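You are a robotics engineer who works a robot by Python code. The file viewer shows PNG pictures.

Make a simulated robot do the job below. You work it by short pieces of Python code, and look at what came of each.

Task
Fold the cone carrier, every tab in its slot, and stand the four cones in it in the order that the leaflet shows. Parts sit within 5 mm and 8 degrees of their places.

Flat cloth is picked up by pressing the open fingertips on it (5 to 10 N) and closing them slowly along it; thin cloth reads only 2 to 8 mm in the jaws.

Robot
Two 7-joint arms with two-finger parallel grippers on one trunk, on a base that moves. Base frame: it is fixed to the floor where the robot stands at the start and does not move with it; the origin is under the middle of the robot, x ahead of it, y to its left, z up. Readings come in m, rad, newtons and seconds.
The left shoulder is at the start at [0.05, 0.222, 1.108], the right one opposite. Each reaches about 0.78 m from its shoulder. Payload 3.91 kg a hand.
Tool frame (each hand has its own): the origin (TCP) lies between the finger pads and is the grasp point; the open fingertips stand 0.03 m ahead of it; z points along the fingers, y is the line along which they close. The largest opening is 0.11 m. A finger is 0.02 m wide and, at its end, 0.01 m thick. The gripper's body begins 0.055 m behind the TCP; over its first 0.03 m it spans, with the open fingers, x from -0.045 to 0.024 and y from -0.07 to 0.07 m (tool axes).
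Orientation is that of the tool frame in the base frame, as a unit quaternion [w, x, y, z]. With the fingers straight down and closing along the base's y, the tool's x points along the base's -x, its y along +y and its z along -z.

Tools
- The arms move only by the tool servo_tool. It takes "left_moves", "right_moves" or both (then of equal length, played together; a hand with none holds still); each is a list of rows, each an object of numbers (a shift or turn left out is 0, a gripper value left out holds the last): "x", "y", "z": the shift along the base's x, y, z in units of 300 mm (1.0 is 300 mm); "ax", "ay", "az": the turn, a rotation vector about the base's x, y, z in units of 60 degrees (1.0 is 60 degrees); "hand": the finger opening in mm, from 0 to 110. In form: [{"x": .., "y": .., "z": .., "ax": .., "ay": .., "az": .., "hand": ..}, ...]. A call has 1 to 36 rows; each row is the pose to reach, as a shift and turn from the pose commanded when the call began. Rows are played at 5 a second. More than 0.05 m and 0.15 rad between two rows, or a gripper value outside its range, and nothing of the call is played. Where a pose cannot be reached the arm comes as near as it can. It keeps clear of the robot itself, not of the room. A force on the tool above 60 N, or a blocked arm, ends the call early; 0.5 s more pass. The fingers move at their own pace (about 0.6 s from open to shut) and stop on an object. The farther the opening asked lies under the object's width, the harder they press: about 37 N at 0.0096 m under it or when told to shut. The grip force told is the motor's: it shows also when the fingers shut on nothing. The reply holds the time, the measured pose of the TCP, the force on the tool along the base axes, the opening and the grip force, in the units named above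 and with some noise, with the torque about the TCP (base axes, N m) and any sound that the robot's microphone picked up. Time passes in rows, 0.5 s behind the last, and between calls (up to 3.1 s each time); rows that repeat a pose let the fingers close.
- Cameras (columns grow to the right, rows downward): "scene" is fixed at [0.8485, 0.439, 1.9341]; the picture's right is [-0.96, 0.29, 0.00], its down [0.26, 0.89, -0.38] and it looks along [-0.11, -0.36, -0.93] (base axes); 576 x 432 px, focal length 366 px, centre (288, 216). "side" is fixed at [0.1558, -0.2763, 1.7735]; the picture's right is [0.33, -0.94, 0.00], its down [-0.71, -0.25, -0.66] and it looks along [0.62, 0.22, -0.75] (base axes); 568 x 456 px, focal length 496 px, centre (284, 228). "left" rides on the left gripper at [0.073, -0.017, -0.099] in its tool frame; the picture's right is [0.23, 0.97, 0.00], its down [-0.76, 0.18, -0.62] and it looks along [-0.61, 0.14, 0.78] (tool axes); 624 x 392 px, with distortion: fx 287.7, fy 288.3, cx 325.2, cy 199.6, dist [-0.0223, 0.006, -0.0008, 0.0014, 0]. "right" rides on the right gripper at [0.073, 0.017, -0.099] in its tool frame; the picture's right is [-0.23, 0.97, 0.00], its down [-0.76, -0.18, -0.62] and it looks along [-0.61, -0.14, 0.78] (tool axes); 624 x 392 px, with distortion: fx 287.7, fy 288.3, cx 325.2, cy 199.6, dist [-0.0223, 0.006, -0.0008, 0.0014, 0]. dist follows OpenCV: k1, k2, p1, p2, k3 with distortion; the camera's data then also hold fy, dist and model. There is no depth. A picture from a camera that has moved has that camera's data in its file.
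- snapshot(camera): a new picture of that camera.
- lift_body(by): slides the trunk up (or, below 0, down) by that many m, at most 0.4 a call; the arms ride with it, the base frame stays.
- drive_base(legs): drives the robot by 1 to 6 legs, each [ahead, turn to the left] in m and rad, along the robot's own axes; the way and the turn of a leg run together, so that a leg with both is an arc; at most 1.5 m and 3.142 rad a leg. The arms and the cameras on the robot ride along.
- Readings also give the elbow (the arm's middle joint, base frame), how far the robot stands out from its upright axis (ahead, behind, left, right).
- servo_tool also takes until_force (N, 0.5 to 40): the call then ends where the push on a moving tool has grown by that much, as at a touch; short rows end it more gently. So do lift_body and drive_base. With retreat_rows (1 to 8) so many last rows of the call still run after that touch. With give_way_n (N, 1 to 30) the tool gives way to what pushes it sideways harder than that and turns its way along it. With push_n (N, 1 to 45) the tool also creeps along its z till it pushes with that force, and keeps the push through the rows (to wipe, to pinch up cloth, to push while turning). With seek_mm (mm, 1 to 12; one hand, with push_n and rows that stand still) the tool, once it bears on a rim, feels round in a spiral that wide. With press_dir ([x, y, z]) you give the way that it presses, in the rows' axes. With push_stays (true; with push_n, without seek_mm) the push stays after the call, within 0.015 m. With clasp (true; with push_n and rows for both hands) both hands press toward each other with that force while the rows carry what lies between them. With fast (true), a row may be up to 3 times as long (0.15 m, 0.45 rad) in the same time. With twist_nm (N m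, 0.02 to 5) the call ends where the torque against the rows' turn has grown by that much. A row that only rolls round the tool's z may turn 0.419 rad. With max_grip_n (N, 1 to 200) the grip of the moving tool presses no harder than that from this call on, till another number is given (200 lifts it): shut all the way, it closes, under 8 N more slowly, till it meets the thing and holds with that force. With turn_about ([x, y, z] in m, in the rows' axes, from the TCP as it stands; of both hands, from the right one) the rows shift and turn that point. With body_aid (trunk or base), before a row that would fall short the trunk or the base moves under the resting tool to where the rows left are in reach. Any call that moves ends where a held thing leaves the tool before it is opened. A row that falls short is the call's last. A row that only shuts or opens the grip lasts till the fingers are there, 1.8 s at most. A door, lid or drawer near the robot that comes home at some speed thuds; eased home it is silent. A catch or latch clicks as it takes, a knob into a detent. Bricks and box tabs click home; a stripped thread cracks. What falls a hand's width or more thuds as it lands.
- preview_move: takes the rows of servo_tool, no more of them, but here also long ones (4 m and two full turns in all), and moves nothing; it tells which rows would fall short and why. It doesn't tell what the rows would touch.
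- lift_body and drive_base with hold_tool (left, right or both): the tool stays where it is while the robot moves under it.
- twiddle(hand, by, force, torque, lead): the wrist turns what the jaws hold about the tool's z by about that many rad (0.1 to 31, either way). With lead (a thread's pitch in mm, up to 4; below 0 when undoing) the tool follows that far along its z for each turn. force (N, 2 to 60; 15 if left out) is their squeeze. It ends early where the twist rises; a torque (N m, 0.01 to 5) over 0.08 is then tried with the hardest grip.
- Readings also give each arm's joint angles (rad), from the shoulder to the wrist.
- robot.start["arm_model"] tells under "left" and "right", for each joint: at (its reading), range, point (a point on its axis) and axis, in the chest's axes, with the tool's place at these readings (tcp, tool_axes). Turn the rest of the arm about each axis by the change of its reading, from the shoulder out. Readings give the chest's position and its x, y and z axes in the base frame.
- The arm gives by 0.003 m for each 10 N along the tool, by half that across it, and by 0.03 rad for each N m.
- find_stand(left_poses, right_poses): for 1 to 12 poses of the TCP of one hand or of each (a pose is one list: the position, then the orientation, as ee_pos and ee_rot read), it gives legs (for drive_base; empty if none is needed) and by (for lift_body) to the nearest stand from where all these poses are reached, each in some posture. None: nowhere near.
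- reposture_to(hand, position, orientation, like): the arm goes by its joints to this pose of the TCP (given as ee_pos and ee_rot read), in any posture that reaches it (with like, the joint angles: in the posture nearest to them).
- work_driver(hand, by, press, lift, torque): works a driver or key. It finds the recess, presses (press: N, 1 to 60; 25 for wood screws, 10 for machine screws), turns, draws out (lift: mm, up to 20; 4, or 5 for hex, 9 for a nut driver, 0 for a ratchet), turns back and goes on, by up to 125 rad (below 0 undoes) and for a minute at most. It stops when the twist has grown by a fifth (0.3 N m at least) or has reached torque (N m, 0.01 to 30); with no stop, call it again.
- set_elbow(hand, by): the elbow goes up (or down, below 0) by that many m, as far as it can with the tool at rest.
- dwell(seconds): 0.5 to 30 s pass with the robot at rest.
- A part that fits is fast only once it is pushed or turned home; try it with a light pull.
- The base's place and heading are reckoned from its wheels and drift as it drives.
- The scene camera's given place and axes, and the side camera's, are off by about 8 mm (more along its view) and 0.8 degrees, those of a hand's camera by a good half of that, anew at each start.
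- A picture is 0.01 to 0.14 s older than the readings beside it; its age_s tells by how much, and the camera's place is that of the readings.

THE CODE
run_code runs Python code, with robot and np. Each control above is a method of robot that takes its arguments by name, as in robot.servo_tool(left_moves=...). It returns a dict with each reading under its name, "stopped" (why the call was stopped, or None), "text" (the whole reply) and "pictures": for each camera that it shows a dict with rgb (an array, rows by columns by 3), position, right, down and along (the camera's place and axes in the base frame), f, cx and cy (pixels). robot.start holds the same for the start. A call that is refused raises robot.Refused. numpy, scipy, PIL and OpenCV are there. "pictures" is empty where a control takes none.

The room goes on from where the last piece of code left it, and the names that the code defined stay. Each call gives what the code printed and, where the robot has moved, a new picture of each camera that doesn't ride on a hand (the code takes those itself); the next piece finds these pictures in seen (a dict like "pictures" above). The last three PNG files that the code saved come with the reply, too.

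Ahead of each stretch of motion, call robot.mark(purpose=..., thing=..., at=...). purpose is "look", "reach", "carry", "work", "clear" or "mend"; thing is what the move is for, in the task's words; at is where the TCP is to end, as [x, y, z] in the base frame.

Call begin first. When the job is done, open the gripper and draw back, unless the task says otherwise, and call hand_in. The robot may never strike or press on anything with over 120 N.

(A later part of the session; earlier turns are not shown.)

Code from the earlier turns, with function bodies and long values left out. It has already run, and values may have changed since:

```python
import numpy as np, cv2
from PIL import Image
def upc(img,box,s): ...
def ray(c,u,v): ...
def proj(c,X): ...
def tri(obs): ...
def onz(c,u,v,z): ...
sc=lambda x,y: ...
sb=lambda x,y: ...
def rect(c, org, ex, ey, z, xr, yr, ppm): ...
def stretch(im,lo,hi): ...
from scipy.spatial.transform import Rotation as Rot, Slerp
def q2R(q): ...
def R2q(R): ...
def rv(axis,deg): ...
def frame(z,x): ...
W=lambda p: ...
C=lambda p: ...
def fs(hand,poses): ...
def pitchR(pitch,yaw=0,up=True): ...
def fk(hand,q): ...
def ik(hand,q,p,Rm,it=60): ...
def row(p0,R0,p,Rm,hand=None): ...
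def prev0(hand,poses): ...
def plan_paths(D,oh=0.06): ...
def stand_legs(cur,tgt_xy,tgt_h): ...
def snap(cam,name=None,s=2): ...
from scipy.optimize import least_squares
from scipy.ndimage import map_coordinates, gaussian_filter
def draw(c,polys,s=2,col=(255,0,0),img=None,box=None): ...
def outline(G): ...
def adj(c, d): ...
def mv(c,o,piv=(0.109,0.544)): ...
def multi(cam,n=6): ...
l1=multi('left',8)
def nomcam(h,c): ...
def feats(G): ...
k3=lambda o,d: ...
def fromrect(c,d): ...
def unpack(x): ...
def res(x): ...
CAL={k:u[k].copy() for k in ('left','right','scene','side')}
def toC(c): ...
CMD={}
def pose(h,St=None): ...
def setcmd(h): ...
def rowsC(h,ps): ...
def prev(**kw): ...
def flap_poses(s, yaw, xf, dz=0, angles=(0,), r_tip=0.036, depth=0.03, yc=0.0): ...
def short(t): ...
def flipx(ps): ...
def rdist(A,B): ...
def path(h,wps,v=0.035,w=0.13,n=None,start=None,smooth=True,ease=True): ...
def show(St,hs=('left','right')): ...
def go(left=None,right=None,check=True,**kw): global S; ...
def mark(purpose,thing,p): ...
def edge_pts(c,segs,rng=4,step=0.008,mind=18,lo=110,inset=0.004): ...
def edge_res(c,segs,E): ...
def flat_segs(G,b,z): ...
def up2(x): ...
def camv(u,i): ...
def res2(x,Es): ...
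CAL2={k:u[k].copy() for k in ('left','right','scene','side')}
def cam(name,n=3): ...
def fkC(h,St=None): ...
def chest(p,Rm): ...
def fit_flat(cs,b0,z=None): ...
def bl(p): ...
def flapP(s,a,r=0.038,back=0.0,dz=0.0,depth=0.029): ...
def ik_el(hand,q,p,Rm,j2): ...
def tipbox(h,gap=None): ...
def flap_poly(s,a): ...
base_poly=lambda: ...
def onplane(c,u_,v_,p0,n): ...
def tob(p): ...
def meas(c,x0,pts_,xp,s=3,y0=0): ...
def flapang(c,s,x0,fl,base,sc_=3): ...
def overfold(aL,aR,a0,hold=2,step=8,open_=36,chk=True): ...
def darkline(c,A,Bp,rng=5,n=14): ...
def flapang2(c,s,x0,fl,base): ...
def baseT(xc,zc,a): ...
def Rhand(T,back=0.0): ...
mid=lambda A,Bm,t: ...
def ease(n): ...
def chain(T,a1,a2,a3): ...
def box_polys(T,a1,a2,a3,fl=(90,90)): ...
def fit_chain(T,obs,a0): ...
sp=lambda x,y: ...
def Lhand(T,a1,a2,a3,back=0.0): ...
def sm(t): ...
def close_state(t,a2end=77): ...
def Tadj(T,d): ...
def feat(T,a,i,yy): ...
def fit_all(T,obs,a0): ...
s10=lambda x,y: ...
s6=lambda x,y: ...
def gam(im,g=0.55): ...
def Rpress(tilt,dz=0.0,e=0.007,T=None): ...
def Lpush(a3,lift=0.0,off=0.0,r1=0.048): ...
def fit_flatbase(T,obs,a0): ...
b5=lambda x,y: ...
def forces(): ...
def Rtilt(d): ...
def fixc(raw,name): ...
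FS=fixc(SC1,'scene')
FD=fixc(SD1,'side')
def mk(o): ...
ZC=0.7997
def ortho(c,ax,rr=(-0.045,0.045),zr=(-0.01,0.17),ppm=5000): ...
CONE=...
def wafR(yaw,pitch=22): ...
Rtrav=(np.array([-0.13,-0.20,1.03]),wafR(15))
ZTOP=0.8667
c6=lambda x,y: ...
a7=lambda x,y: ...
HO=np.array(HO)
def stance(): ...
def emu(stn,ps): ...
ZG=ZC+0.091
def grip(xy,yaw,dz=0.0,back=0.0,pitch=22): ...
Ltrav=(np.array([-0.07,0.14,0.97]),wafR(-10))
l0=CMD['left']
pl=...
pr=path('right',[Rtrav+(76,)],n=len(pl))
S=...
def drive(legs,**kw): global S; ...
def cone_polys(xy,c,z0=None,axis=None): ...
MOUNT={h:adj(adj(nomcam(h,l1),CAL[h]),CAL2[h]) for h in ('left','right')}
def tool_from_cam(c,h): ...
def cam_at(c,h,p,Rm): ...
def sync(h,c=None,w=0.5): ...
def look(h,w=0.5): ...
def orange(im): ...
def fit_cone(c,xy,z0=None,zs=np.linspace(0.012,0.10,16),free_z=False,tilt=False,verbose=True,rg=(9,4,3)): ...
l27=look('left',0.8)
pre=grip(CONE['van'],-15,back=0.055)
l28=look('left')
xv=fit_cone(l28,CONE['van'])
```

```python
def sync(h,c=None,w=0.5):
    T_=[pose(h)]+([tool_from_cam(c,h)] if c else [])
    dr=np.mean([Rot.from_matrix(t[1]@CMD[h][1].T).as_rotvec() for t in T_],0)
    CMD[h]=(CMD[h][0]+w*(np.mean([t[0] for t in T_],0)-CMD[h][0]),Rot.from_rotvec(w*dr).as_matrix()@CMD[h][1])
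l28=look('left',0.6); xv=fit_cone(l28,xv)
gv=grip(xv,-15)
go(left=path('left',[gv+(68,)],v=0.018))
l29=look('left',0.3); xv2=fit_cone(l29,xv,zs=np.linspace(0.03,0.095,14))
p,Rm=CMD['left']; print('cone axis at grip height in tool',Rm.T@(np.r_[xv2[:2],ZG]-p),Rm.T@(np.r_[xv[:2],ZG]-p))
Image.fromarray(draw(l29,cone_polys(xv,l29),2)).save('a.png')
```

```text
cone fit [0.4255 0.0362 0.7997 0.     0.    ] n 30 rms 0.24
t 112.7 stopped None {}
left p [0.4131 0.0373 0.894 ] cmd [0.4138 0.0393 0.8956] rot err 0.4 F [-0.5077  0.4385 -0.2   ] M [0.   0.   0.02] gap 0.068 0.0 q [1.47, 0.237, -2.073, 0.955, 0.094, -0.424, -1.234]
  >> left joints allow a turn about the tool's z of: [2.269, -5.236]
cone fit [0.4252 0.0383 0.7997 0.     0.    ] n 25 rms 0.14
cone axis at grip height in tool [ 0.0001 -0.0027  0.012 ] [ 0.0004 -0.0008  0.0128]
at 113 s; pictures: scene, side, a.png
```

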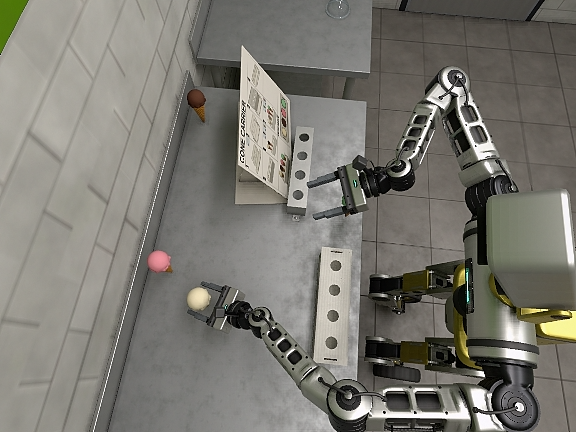

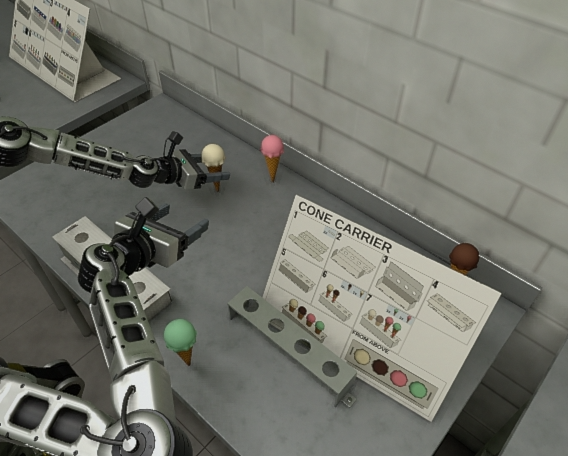

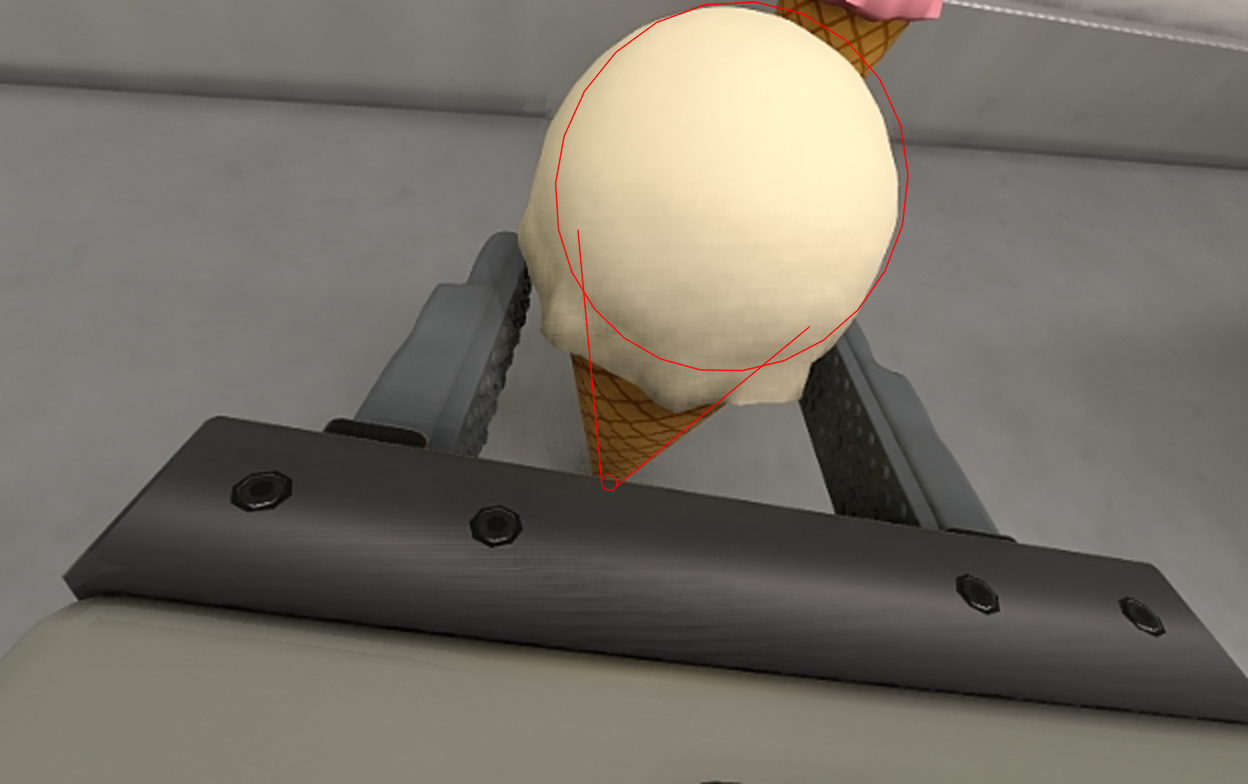

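```python
gv=grip(xv2,-15)
go(left=[gv+(62,),gv+(0,)],max_grip_n=7)
l30=look('left',0.2); xv3=fit_cone(l30,xv2,zs=np.linspace(0.03,0.095,14),tilt=False)
Image.fromarray(draw(l30,cone_polys(xv2,l30),2)).save('a.png')
```

```text
t 114.7 stopped None {}
left p [0.4132 0.0395 0.8957] cmd [0.4135 0.0414 0.8956] rot err 0.2 F [ 0.0077 -0.5385  0.7   ] M [ 0.0238  0.0208 -0.03  ] gap 0.0442 9.6 q [1.473, 0.243, -2.075, 0.958, 0.101, -0.428, -1.236]
  >> left joints allow a turn about the tool's z of: [2.269, -5.236]
cone fit [0.4244 0.0381 0.7997 0.     0.    ] n 25 rms 0.15
at 115 s; pictures: scene, side, a.png
```

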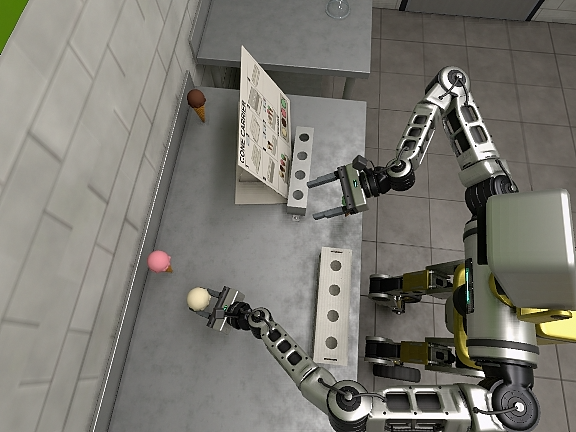

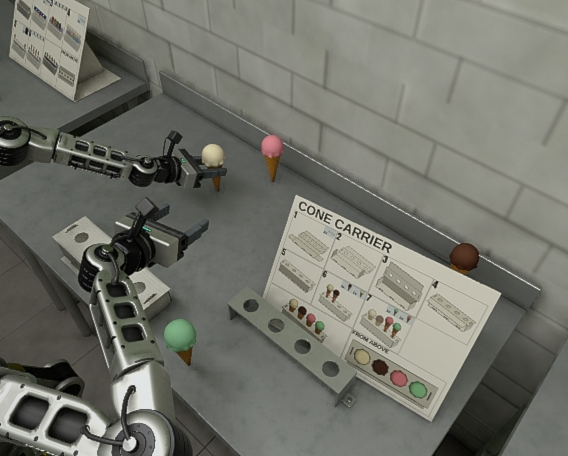

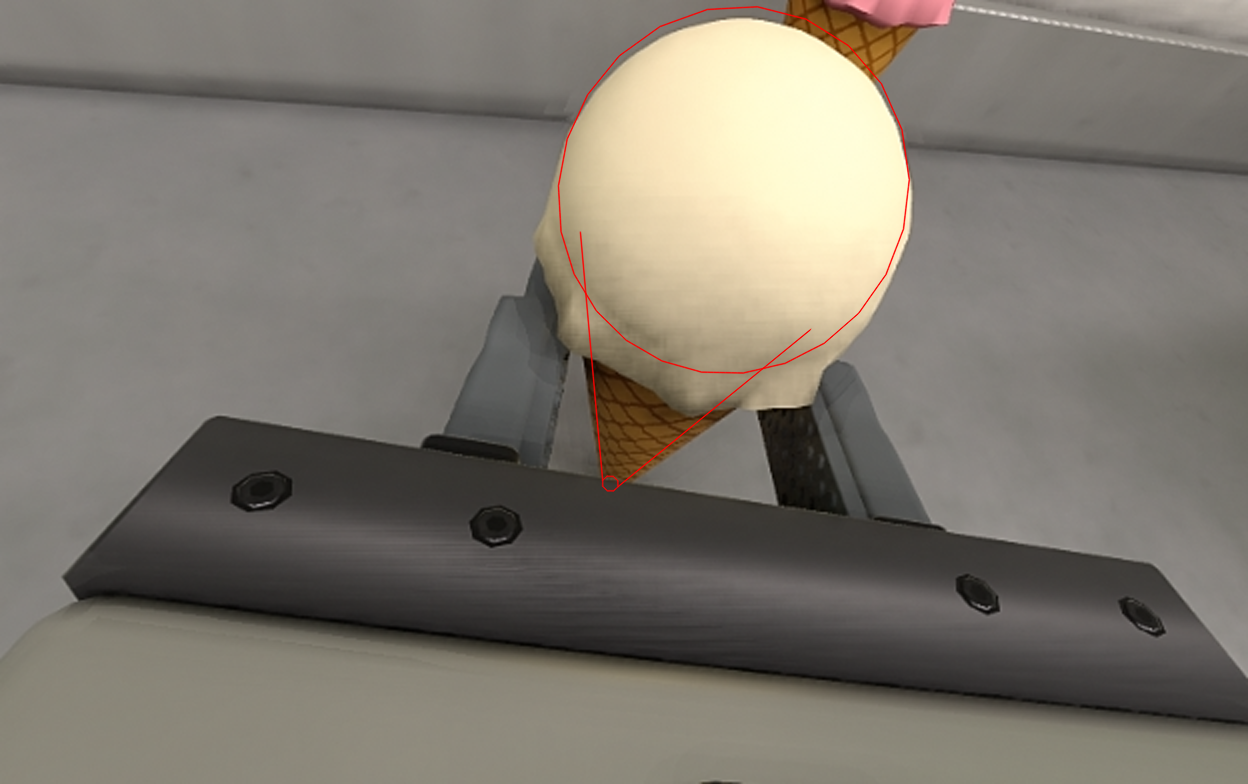

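```python
def held(h,xy):
    p,Rm=CMD[h]; return Rm.T@(np.array([xy[0],xy[1],ZC])-p),Rm.T@np.array([0,0,1.])
def place_pose(H,xy,ztip,yaw):
    tip,ax=H; Rm=wafR(yaw); a=Rm@ax; k=np.cross(a,[0,0,1]); Rm=Rot.from_rotvec(k).as_matrix()@Rm
    return np.array([xy[0],xy[1],ztip])-Rm@tip,Rm
HV=held('left',xv3); print(HV)
p0,R0=CMD['left']
ov=place_pose(HV,HO[0],ZTOP+0.018,-75)
wps=[(p0+[-0.008,0,0.035],R0,0),place_pose(HV,(0.26,0.10),ZTOP+0.035,-40)+(0,),place_pose(HV,(0.10,0.112),ZTOP+0.035,-68)+(0,),ov+(0,)]
mark('carry','vanilla cone',place_pose(HV,HO[0],ZC+0.002,-75)[0])
go(left=path('left',wps,v=0.028,w=0.10))
print('elbow',C(S['left_elbow']))
l31=look('left',0.4)
def hole_polys(Hs): return [[np.array([h[0]+0.016*np.cos(t),h[1]+0.016*np.sin(t),ZTOP]) for t in np.linspace(0,2*np.pi,13)] for h in Hs]
def top_poly(Hs):
    c_=Hs.mean(0); e=(Hs[0]-Hs[3]); e[2]=0; e/=np.linalg.norm(e); f=np.array([e[1],-e[0],0])
    return [[c_+a*0.1616*e+b*0.045*f for a,b in ((1,1),(1,-1),(-1,-1),(-1,1),(1,1))]]
def held_polys(h,H,c):
    p,Rm=CMD[h]; t=p+Rm@H[0]; return cone_polys(t,c,t[2],Rm@H[1])
Image.fromarray(draw(l31,hole_polys(HO)+top_poly(HO)+held_polys('left',HV,l31),2)).save('a.png')
Image.fromarray(draw(cam('side'),[],5,box=(20,140,200,340))).save('b.png')
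```

```text
(array([-0.0847,  0.0001,  0.0463]), array([ 0.9275,  0.    , -0.3739]))
t 118.4 stopped None {}
left p [0.0544 0.1137 0.9796] cmd [0.0534 0.1185 0.9806] rot err 0.2 F [-0.1  0.5 -1.7] M [-0.0346 -0.0469  0.03  ] gap 0.0442 9.6 q [1.93, 1.398, -2.272, 2.25, -0.442, 0.398, -1.445]
  >> left joints allow a turn about the tool's z of: [1.745, -4.712]
elbow [-0.1777  0.4874  1.1409]
at 118 s; pictures: scene, side, a.png, b.png
```

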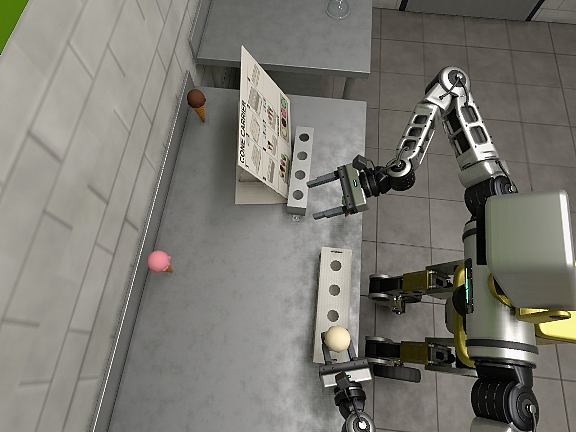

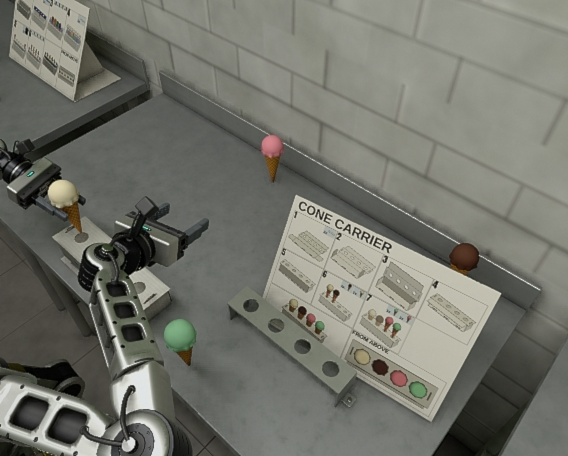

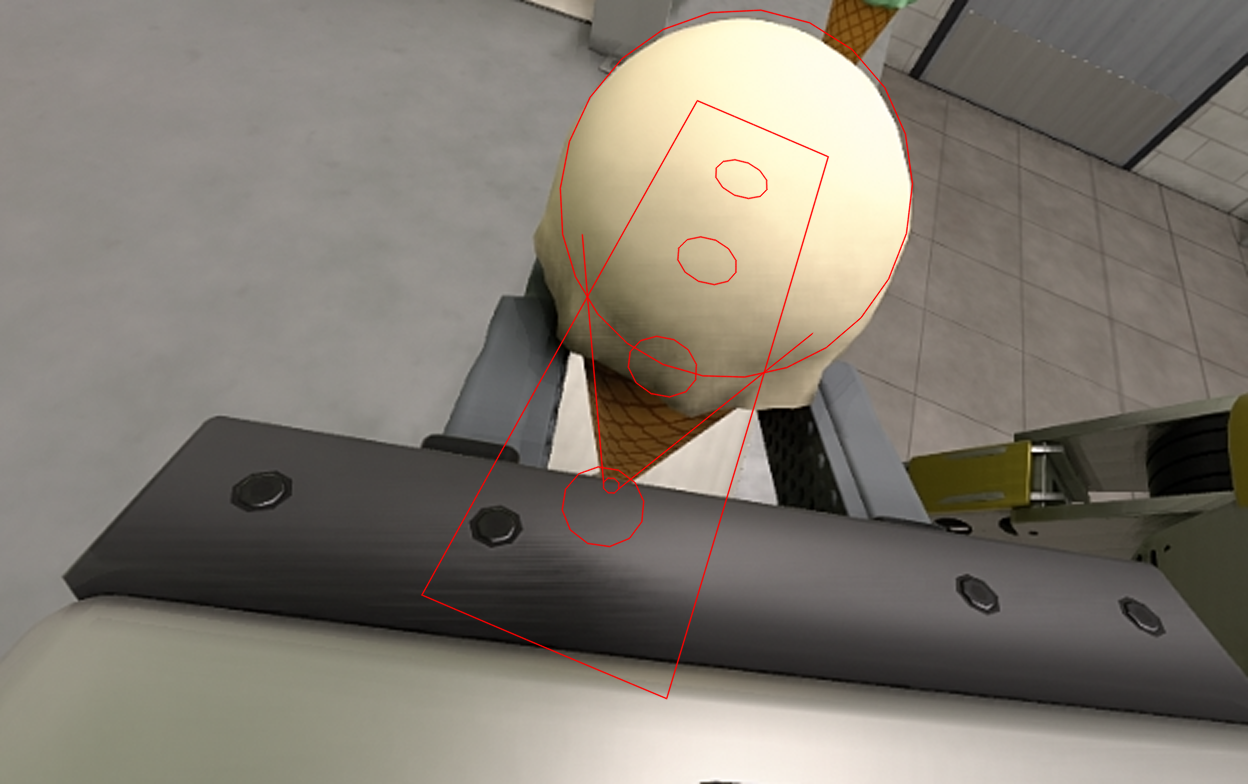

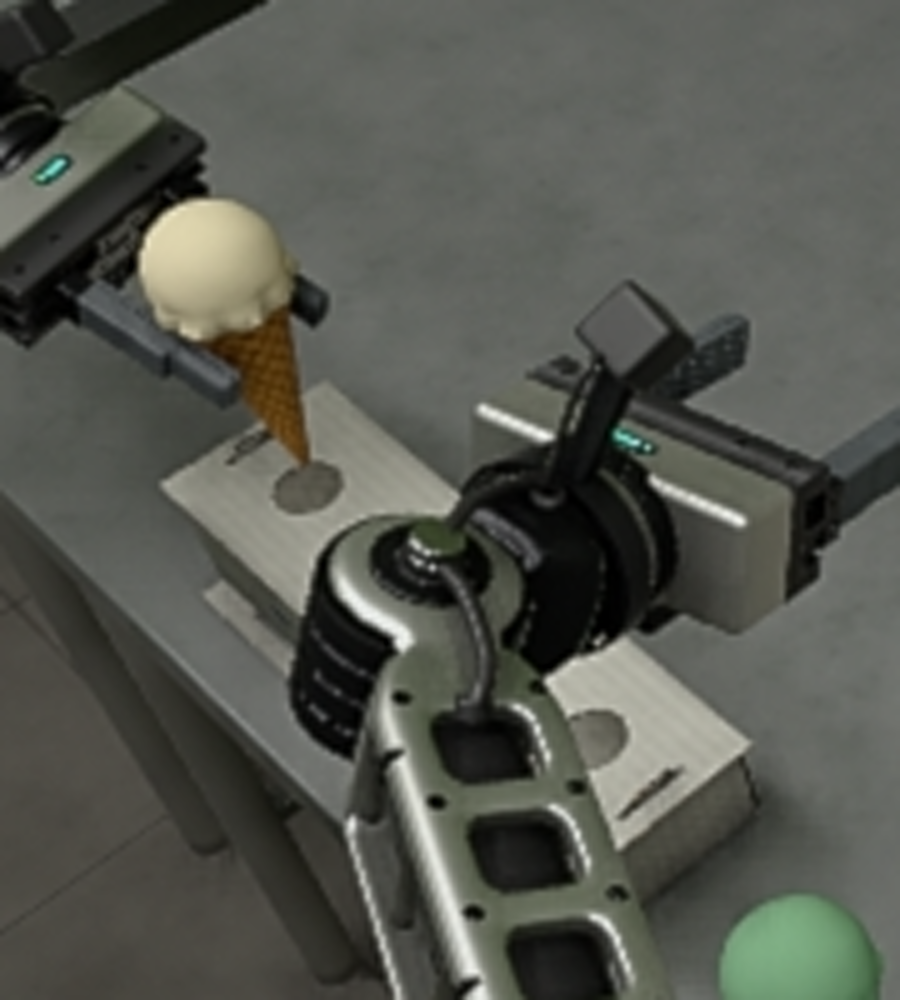

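```python
RS=0.0275
def scoop_edges(c,cen,rg=3,thr=14):
    im=c['rgb'].astype(float); w=cen-c['position']; d=np.linalg.norm(w); w/=d
    up_=np.array([0,0,1.])-w*w[2]; up_/=np.linalg.norm(up_); e=np.cross(w,up_); uc=proj(c,cen)[0]; M=[]
    for t in np.radians(np.linspace(-80,80,27)):
        dr=np.cos(t)*up_+np.sin(t)*e; uv=proj(c,cen+RS*dr)[0]; n=(uv-uc)/np.linalg.norm(uv-uc); s=np.arange(-rg-1,rg+1.01,.2)
        pr=np.stack([map_coordinates(im[...,k],[uv[1]+s*n[1]-.5,uv[0]+s*n[0]-.5],order=1) for k in range(3)],1)
        gr=np.linalg.norm(pr[5:]-pr[:-5],axis=1); j=np.argmax(gr)
        if gr[j]<thr or j<2 or j>len(gr)-3: continue
        ss=(s[5:]+s[:-5])/2; wv=np.clip(gr[max(0,j-5):j+6]-0.4*gr[j],0,None); M.append(uv+n*(wv@ss[max(0,j-5):j+6])/wv.sum())
    return M
def fit_scoop(cs,cen,fix_z=False,verbose=True):
    x=np.r_[cen,RS]
    for rg in (4,2.5,2):
        Ms=[[ray(c,*m) for m in scoop_edges(c,x[:3],rg)] for c in cs]
        def f(x):
            r_=[]
            for c,M in zip(cs,Ms):
                for o,d in M: r_.append((np.linalg.norm(np.cross(x[:3]-o,d))-x[3])*c['f']/np.linalg.norm(x[:3]-o))
            return np.r_[r_,(x[3]-RS)/0.0002,(x[2]-cen[2])/(0.0002 if fix_z else 0.02)]
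        s=least_squares(f,x,loss='soft_l1',f_scale=0.3,x_scale=0.01); x=s.x
    if verbose: print('scoop',x,[len(m) for m in Ms],np.median(np.abs(s.fun)).round(2))
    return x[:3]
def fixed(n=5): return [fixc(multi(k,n),k) for k in ('scene','side')]
for k in CONE: print(k,end=' '); fit_scoop([FS,FD],np.r_[CONE[k],ZC+0.13])
F2=fixed(); p,Rm=CMD['left']; tipw=p+Rm@HV[0]; print('expected',tipw+[0,0,0.13])
sv=fit_scoop(F2,tipw+[0,0,0.13]); fit_cone(F2[1],tipw,z0=tipw[2],zs=np.linspace(0.008,0.07,12),rg=(3,2))
print('tip by side',onz(F2[1],20+303/5,140+466/5,tipw[2]))
Image.fromarray(np.hstack([draw(F2[0],cone_polys(sv,F2[0],sv[2]-0.131)+hole_polys(HO),10,box=(310,305,370,375)),draw(F2[1],cone_polys(sv,F2[1],sv[2]-0.131)+hole_polys(HO),10,box=(40,175,100,245))])).save('a.png')
```

```text
van scoop [0.4231 0.0376 0.9298 0.0275] [27, 27] 0.1
str scoop [ 0.552  -0.0519  0.9299  0.0275] [27, 27] 0.13
mint scoop [ 0.0247 -0.2949  0.9311  0.0275] [26, 27] 0.31
choc scoop [ 0.5585 -0.6096  0.9318  0.0275] [27, 27] 0.28
expected [0.0566 0.1059 1.0142]
scoop [0.0575 0.1053 1.016  0.0275] [27, 27] 0.21
cone fit [0.0622 0.1147 0.8842 0.     0.    ] n 24 rms 0.82
tip by side [0.0572 0.1039 0.8842]
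at 118 s; pictures: a.png
```

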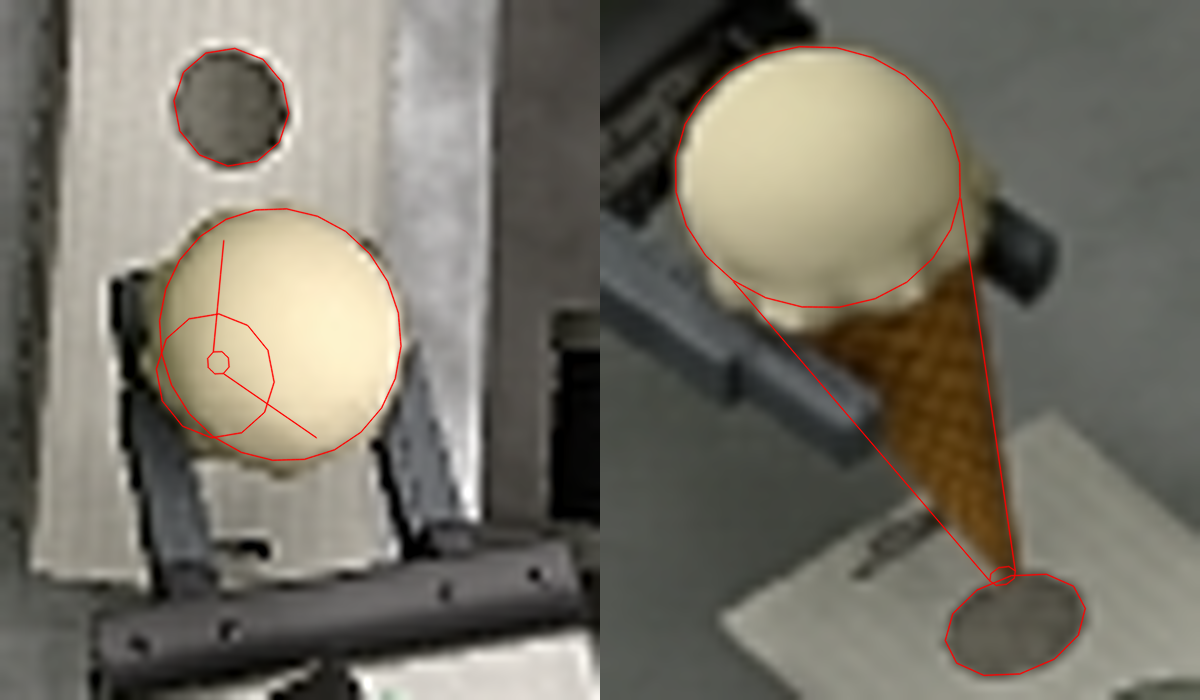

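```python
p,Rm=CMD['left']; d=np.r_[HO[0][:2]-sv[:2],0]
go(left=path('left',[(p+d+[0,0,-0.02],Rm,0),(p+d+[0,0,-0.069],Rm,0)],v=0.016))
F2=fixed(); sv=fit_scoop(F2,np.r_[HO[0][:2],sv[2]-0.069]); print('off',sv[:2]-HO[0][:2],'tip above base',sv[2]-0.130-ZC-0.002)
Image.fromarray(np.hstack([draw(F2[0],cone_polys(sv,F2[0],sv[2]-0.131)+hole_polys(HO),10,box=(310,305,370,375)),draw(F2[1],cone_polys(sv,F2[1],sv[2]-0.131)+hole_polys(HO),10,box=(45,195,105,265))])).save('a.png')
```

```text
t 120.0 stopped None {}
left p [0.0517 0.1201 0.9112] cmd [0.0525 0.119  0.9111] rot err 0.1 F [-0.4154  0.4769 -0.4   ] M [ 0.0331  0.0246 -0.02  ] gap 0.0442 9.1 q [1.555, 1.347, -2.126, 2.149, -0.194, 0.361, -1.878]
  >> left joints allow a turn about the tool's z of: [1.396, -5.236]
scoop [0.0554 0.1114 0.9454 0.0275] [26, 27] 0.13
off [-0.0008  0.0038] tip above base 0.013720823048287591
at 120 s; pictures: scene, side, a.png
```

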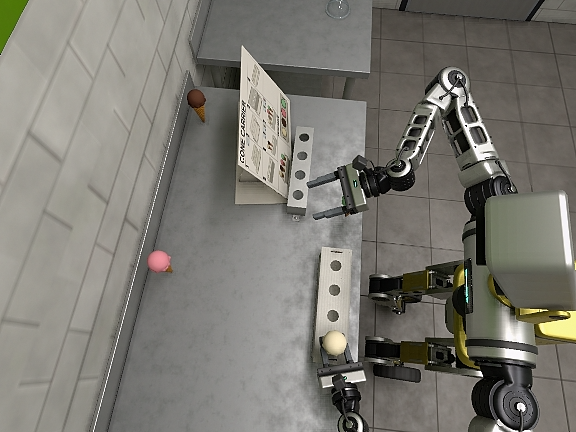

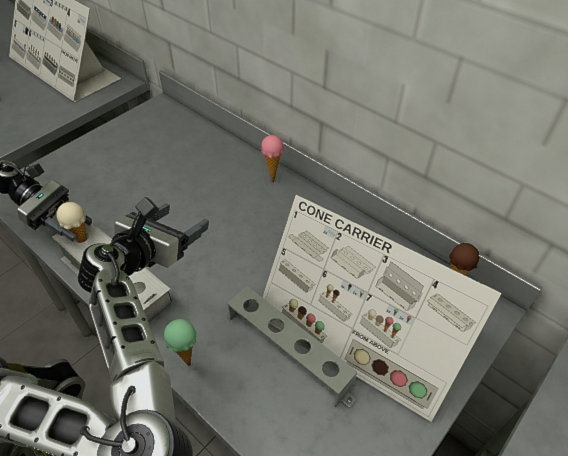

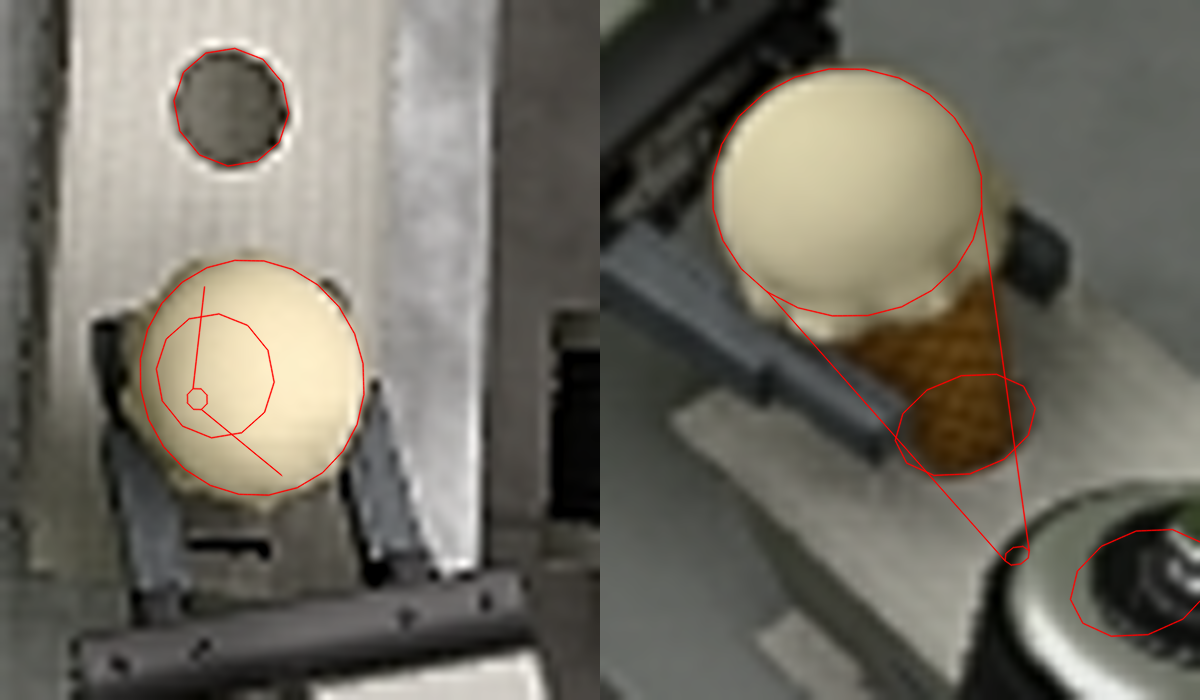

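```python
p,Rm=CMD['left']; d=np.array([0.0007,-0.003,0])
go(left=[(p+d*k+[0,0,dz],Rm,0) for k,dz in ((0.7,-0.002),(1,-0.005),(1,-0.008),(1,-0.011),(1,-0.013),(1,-0.015),(1,-0.017))],until_force=2.5)
F2=fixed(); sv=fit_scoop(F2,np.r_[HO[0][:2],0.932]); print('off',sv[:2]-HO[0][:2],'tip above base',sv[2]-0.130-ZC-0.002)
l32=cam('left'); l32=cam_at(l32,'left',*CMD['left']); Image.fromarray(draw(l32,held_polys('left',HV,l32),2)).save('b.png')
Image.fromarray(np.hstack([draw(F2[0],hole_polys(HO)+top_poly(HO),7,box=(300,240,380,375)),draw(F2[1],cone_polys(sv,F2[1],sv[2]-0.131)+hole_polys(HO)+top_poly(HO),7,box=(45,195,180,330))])).save('a.png')
```

```text
t 122.1 stopped stopped in row 7 (left hand): the force on the tool changed by as much as was asked; the commanded pose now lies on the row's line, as far along as the tool got {}
left p [0.0537 0.1172 0.897 ] cmd [0.0537 0.1172 0.897 ] rot err 0.2 F [-0.3231 -0.7846  0.    ] M [ 0.0077 -0.0185 -0.01  ] gap 0.0442 9.6 q [1.466, 1.318, -2.075, 2.121, -0.141, 0.347, -1.958]
  >> left joints allow a turn about the tool's z of: [1.92, -5.411]
  >> stopped in row 7 (left hand): the force on the tool changed by as much as was asked; the commanded pose now lies on the row's line, as far along as the tool got
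scoop [0.057  0.1082 0.9308 0.0275] [27, 27] 0.19
off [0.0008 0.0006] tip above base -0.0009350797307900987
at 122 s; pictures: scene, side, b.png, a.png
```

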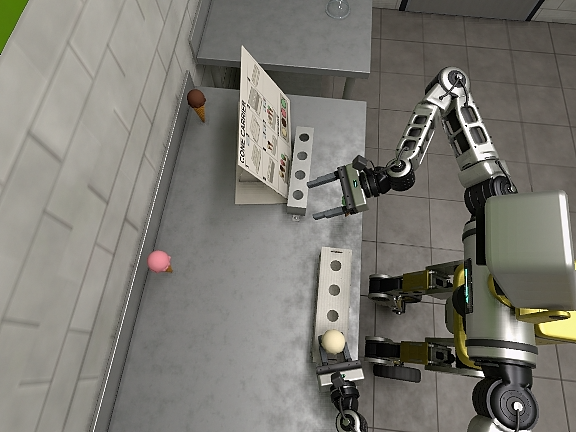

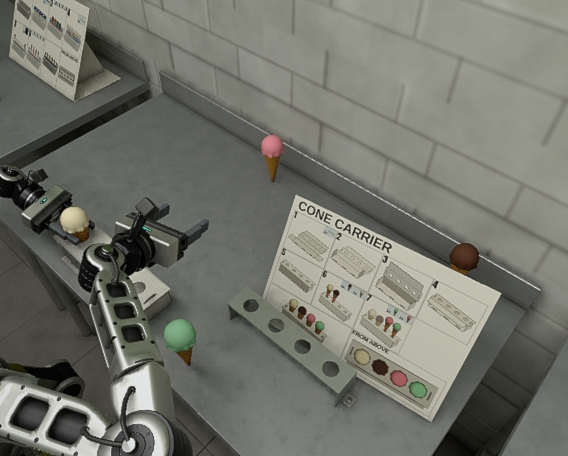

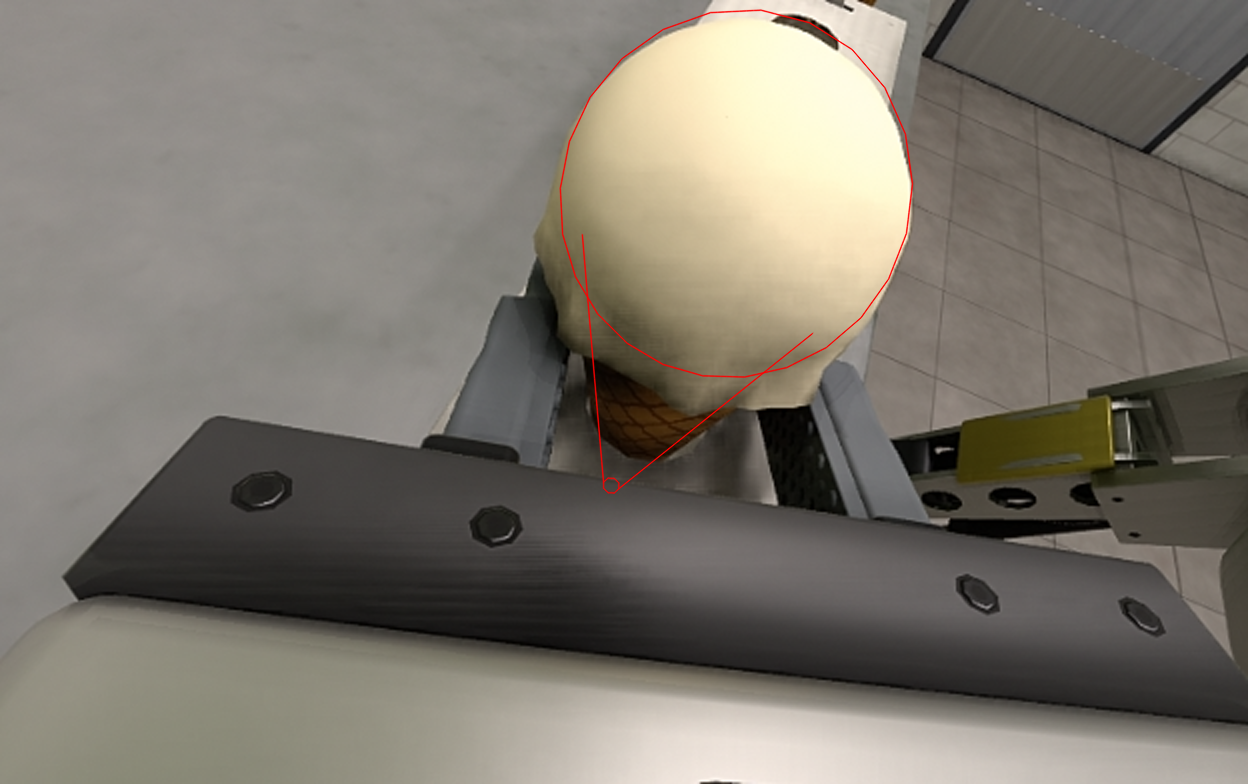

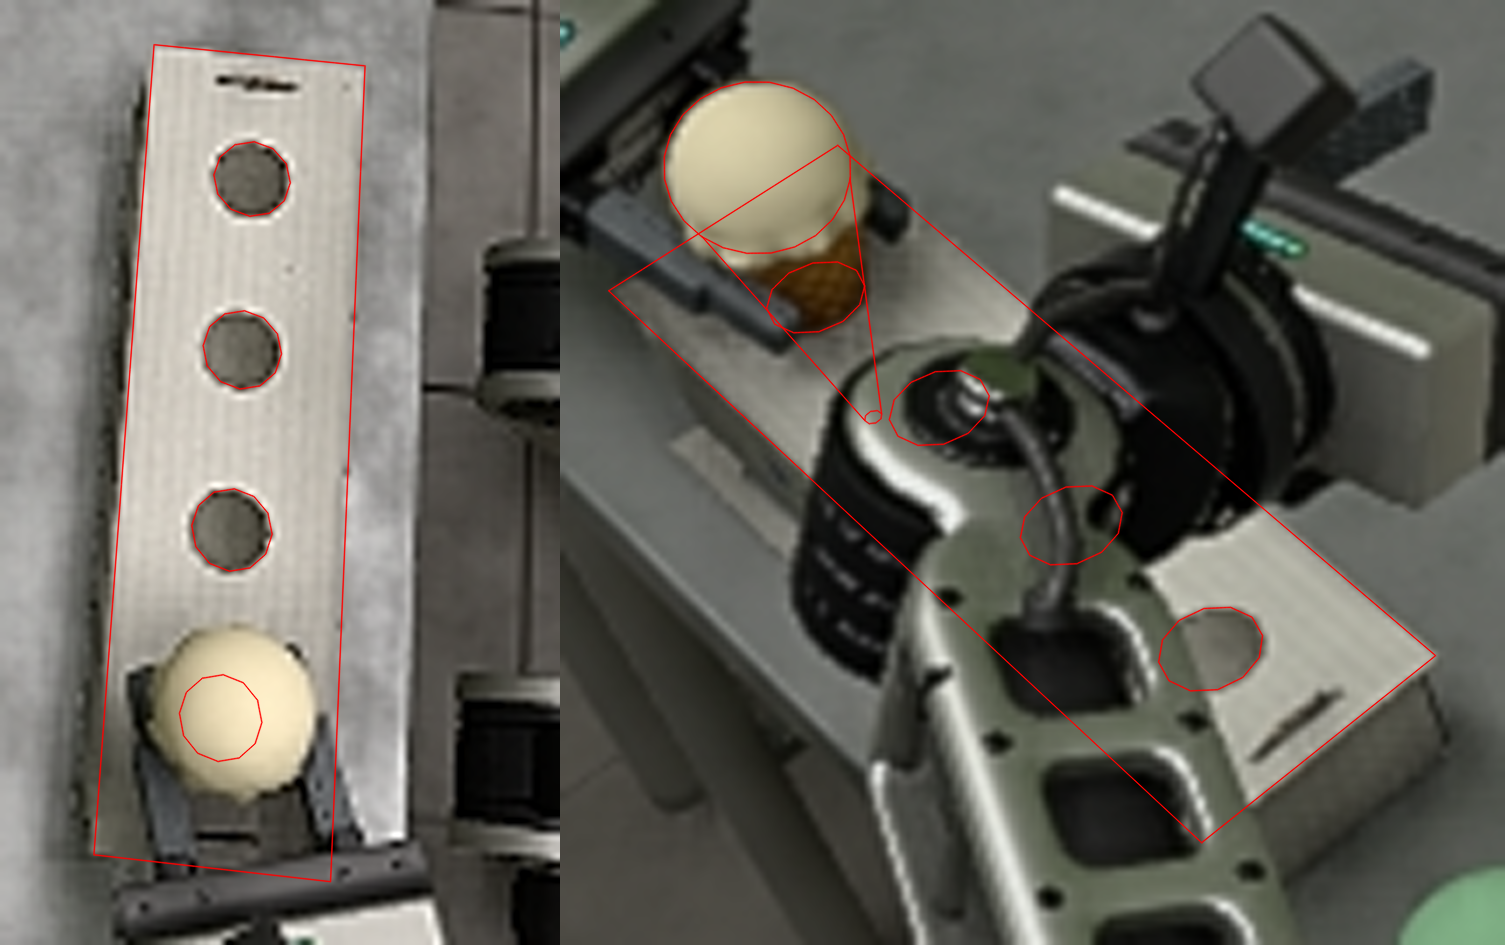

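```python
p,Rm=CMD['left']; Rm=wafR(-75) if rdist(Rm,wafR(-75))<0.03 else Rm
z_=Rm[:,2]; end=(p-0.085*z_+[-0.03,0,0.075],wafR(-62))
mark('clear','vanilla cone',end[0])
go(left=[(p,Rm,72)])
go(left=path('left',[(p-0.055*z_,Rm,72),end+(76,)],v=0.025))
F2=fixed(); sv=fit_scoop(F2,sv); print('off',sv[:2]-HO[0][:2],C(S['left_elbow']),S['stands out'])
Image.fromarray(np.hstack([draw(F2[0],hole_polys(HO)+top_poly(HO),7,box=(300,240,380,375)),draw(F2[1],cone_polys(sv,F2[1],sv[2]-0.131)+hole_polys(HO)+top_poly(HO),7,box=(45,195,180,330))])).save('a.png')
```

```text
t 122.8 stopped None {}
left p [0.052  0.1159 0.8974] cmd [0.0537 0.1172 0.897 ] rot err 0.3 F [0.9077 0.1615 0.2   ] M [0.0146 0.0169 0.    ] gap 0.0721 0.0 q [1.464, 1.319, -2.075, 2.124, -0.141, 0.346, -1.958]
  >> left joints allow a turn about the tool's z of: [1.92, -5.411]
t 125.2 stopped None {}
left p [0.0032 0.1946 1.0052] cmd [0.0033 0.1933 1.0038] rot err 0.2 F [-1.0769 -0.0153  0.    ] M [-0.0038  0.0092  0.    ] gap 0.0758 0.0 q [1.543, 1.925, -1.777, 2.449, -0.675, 0.538, -1.211]
  >> left joints allow a turn about the tool's z of: [2.269, -5.934]
scoop [0.0573 0.1078 0.9306 0.0275] [27, 27] 0.13
off [0.0011 0.0002] [-0.3276  0.487   1.1276] [0.491, 0.293, 0.571, 0.551]
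at 125 s; pictures: scene, side, a.png
```

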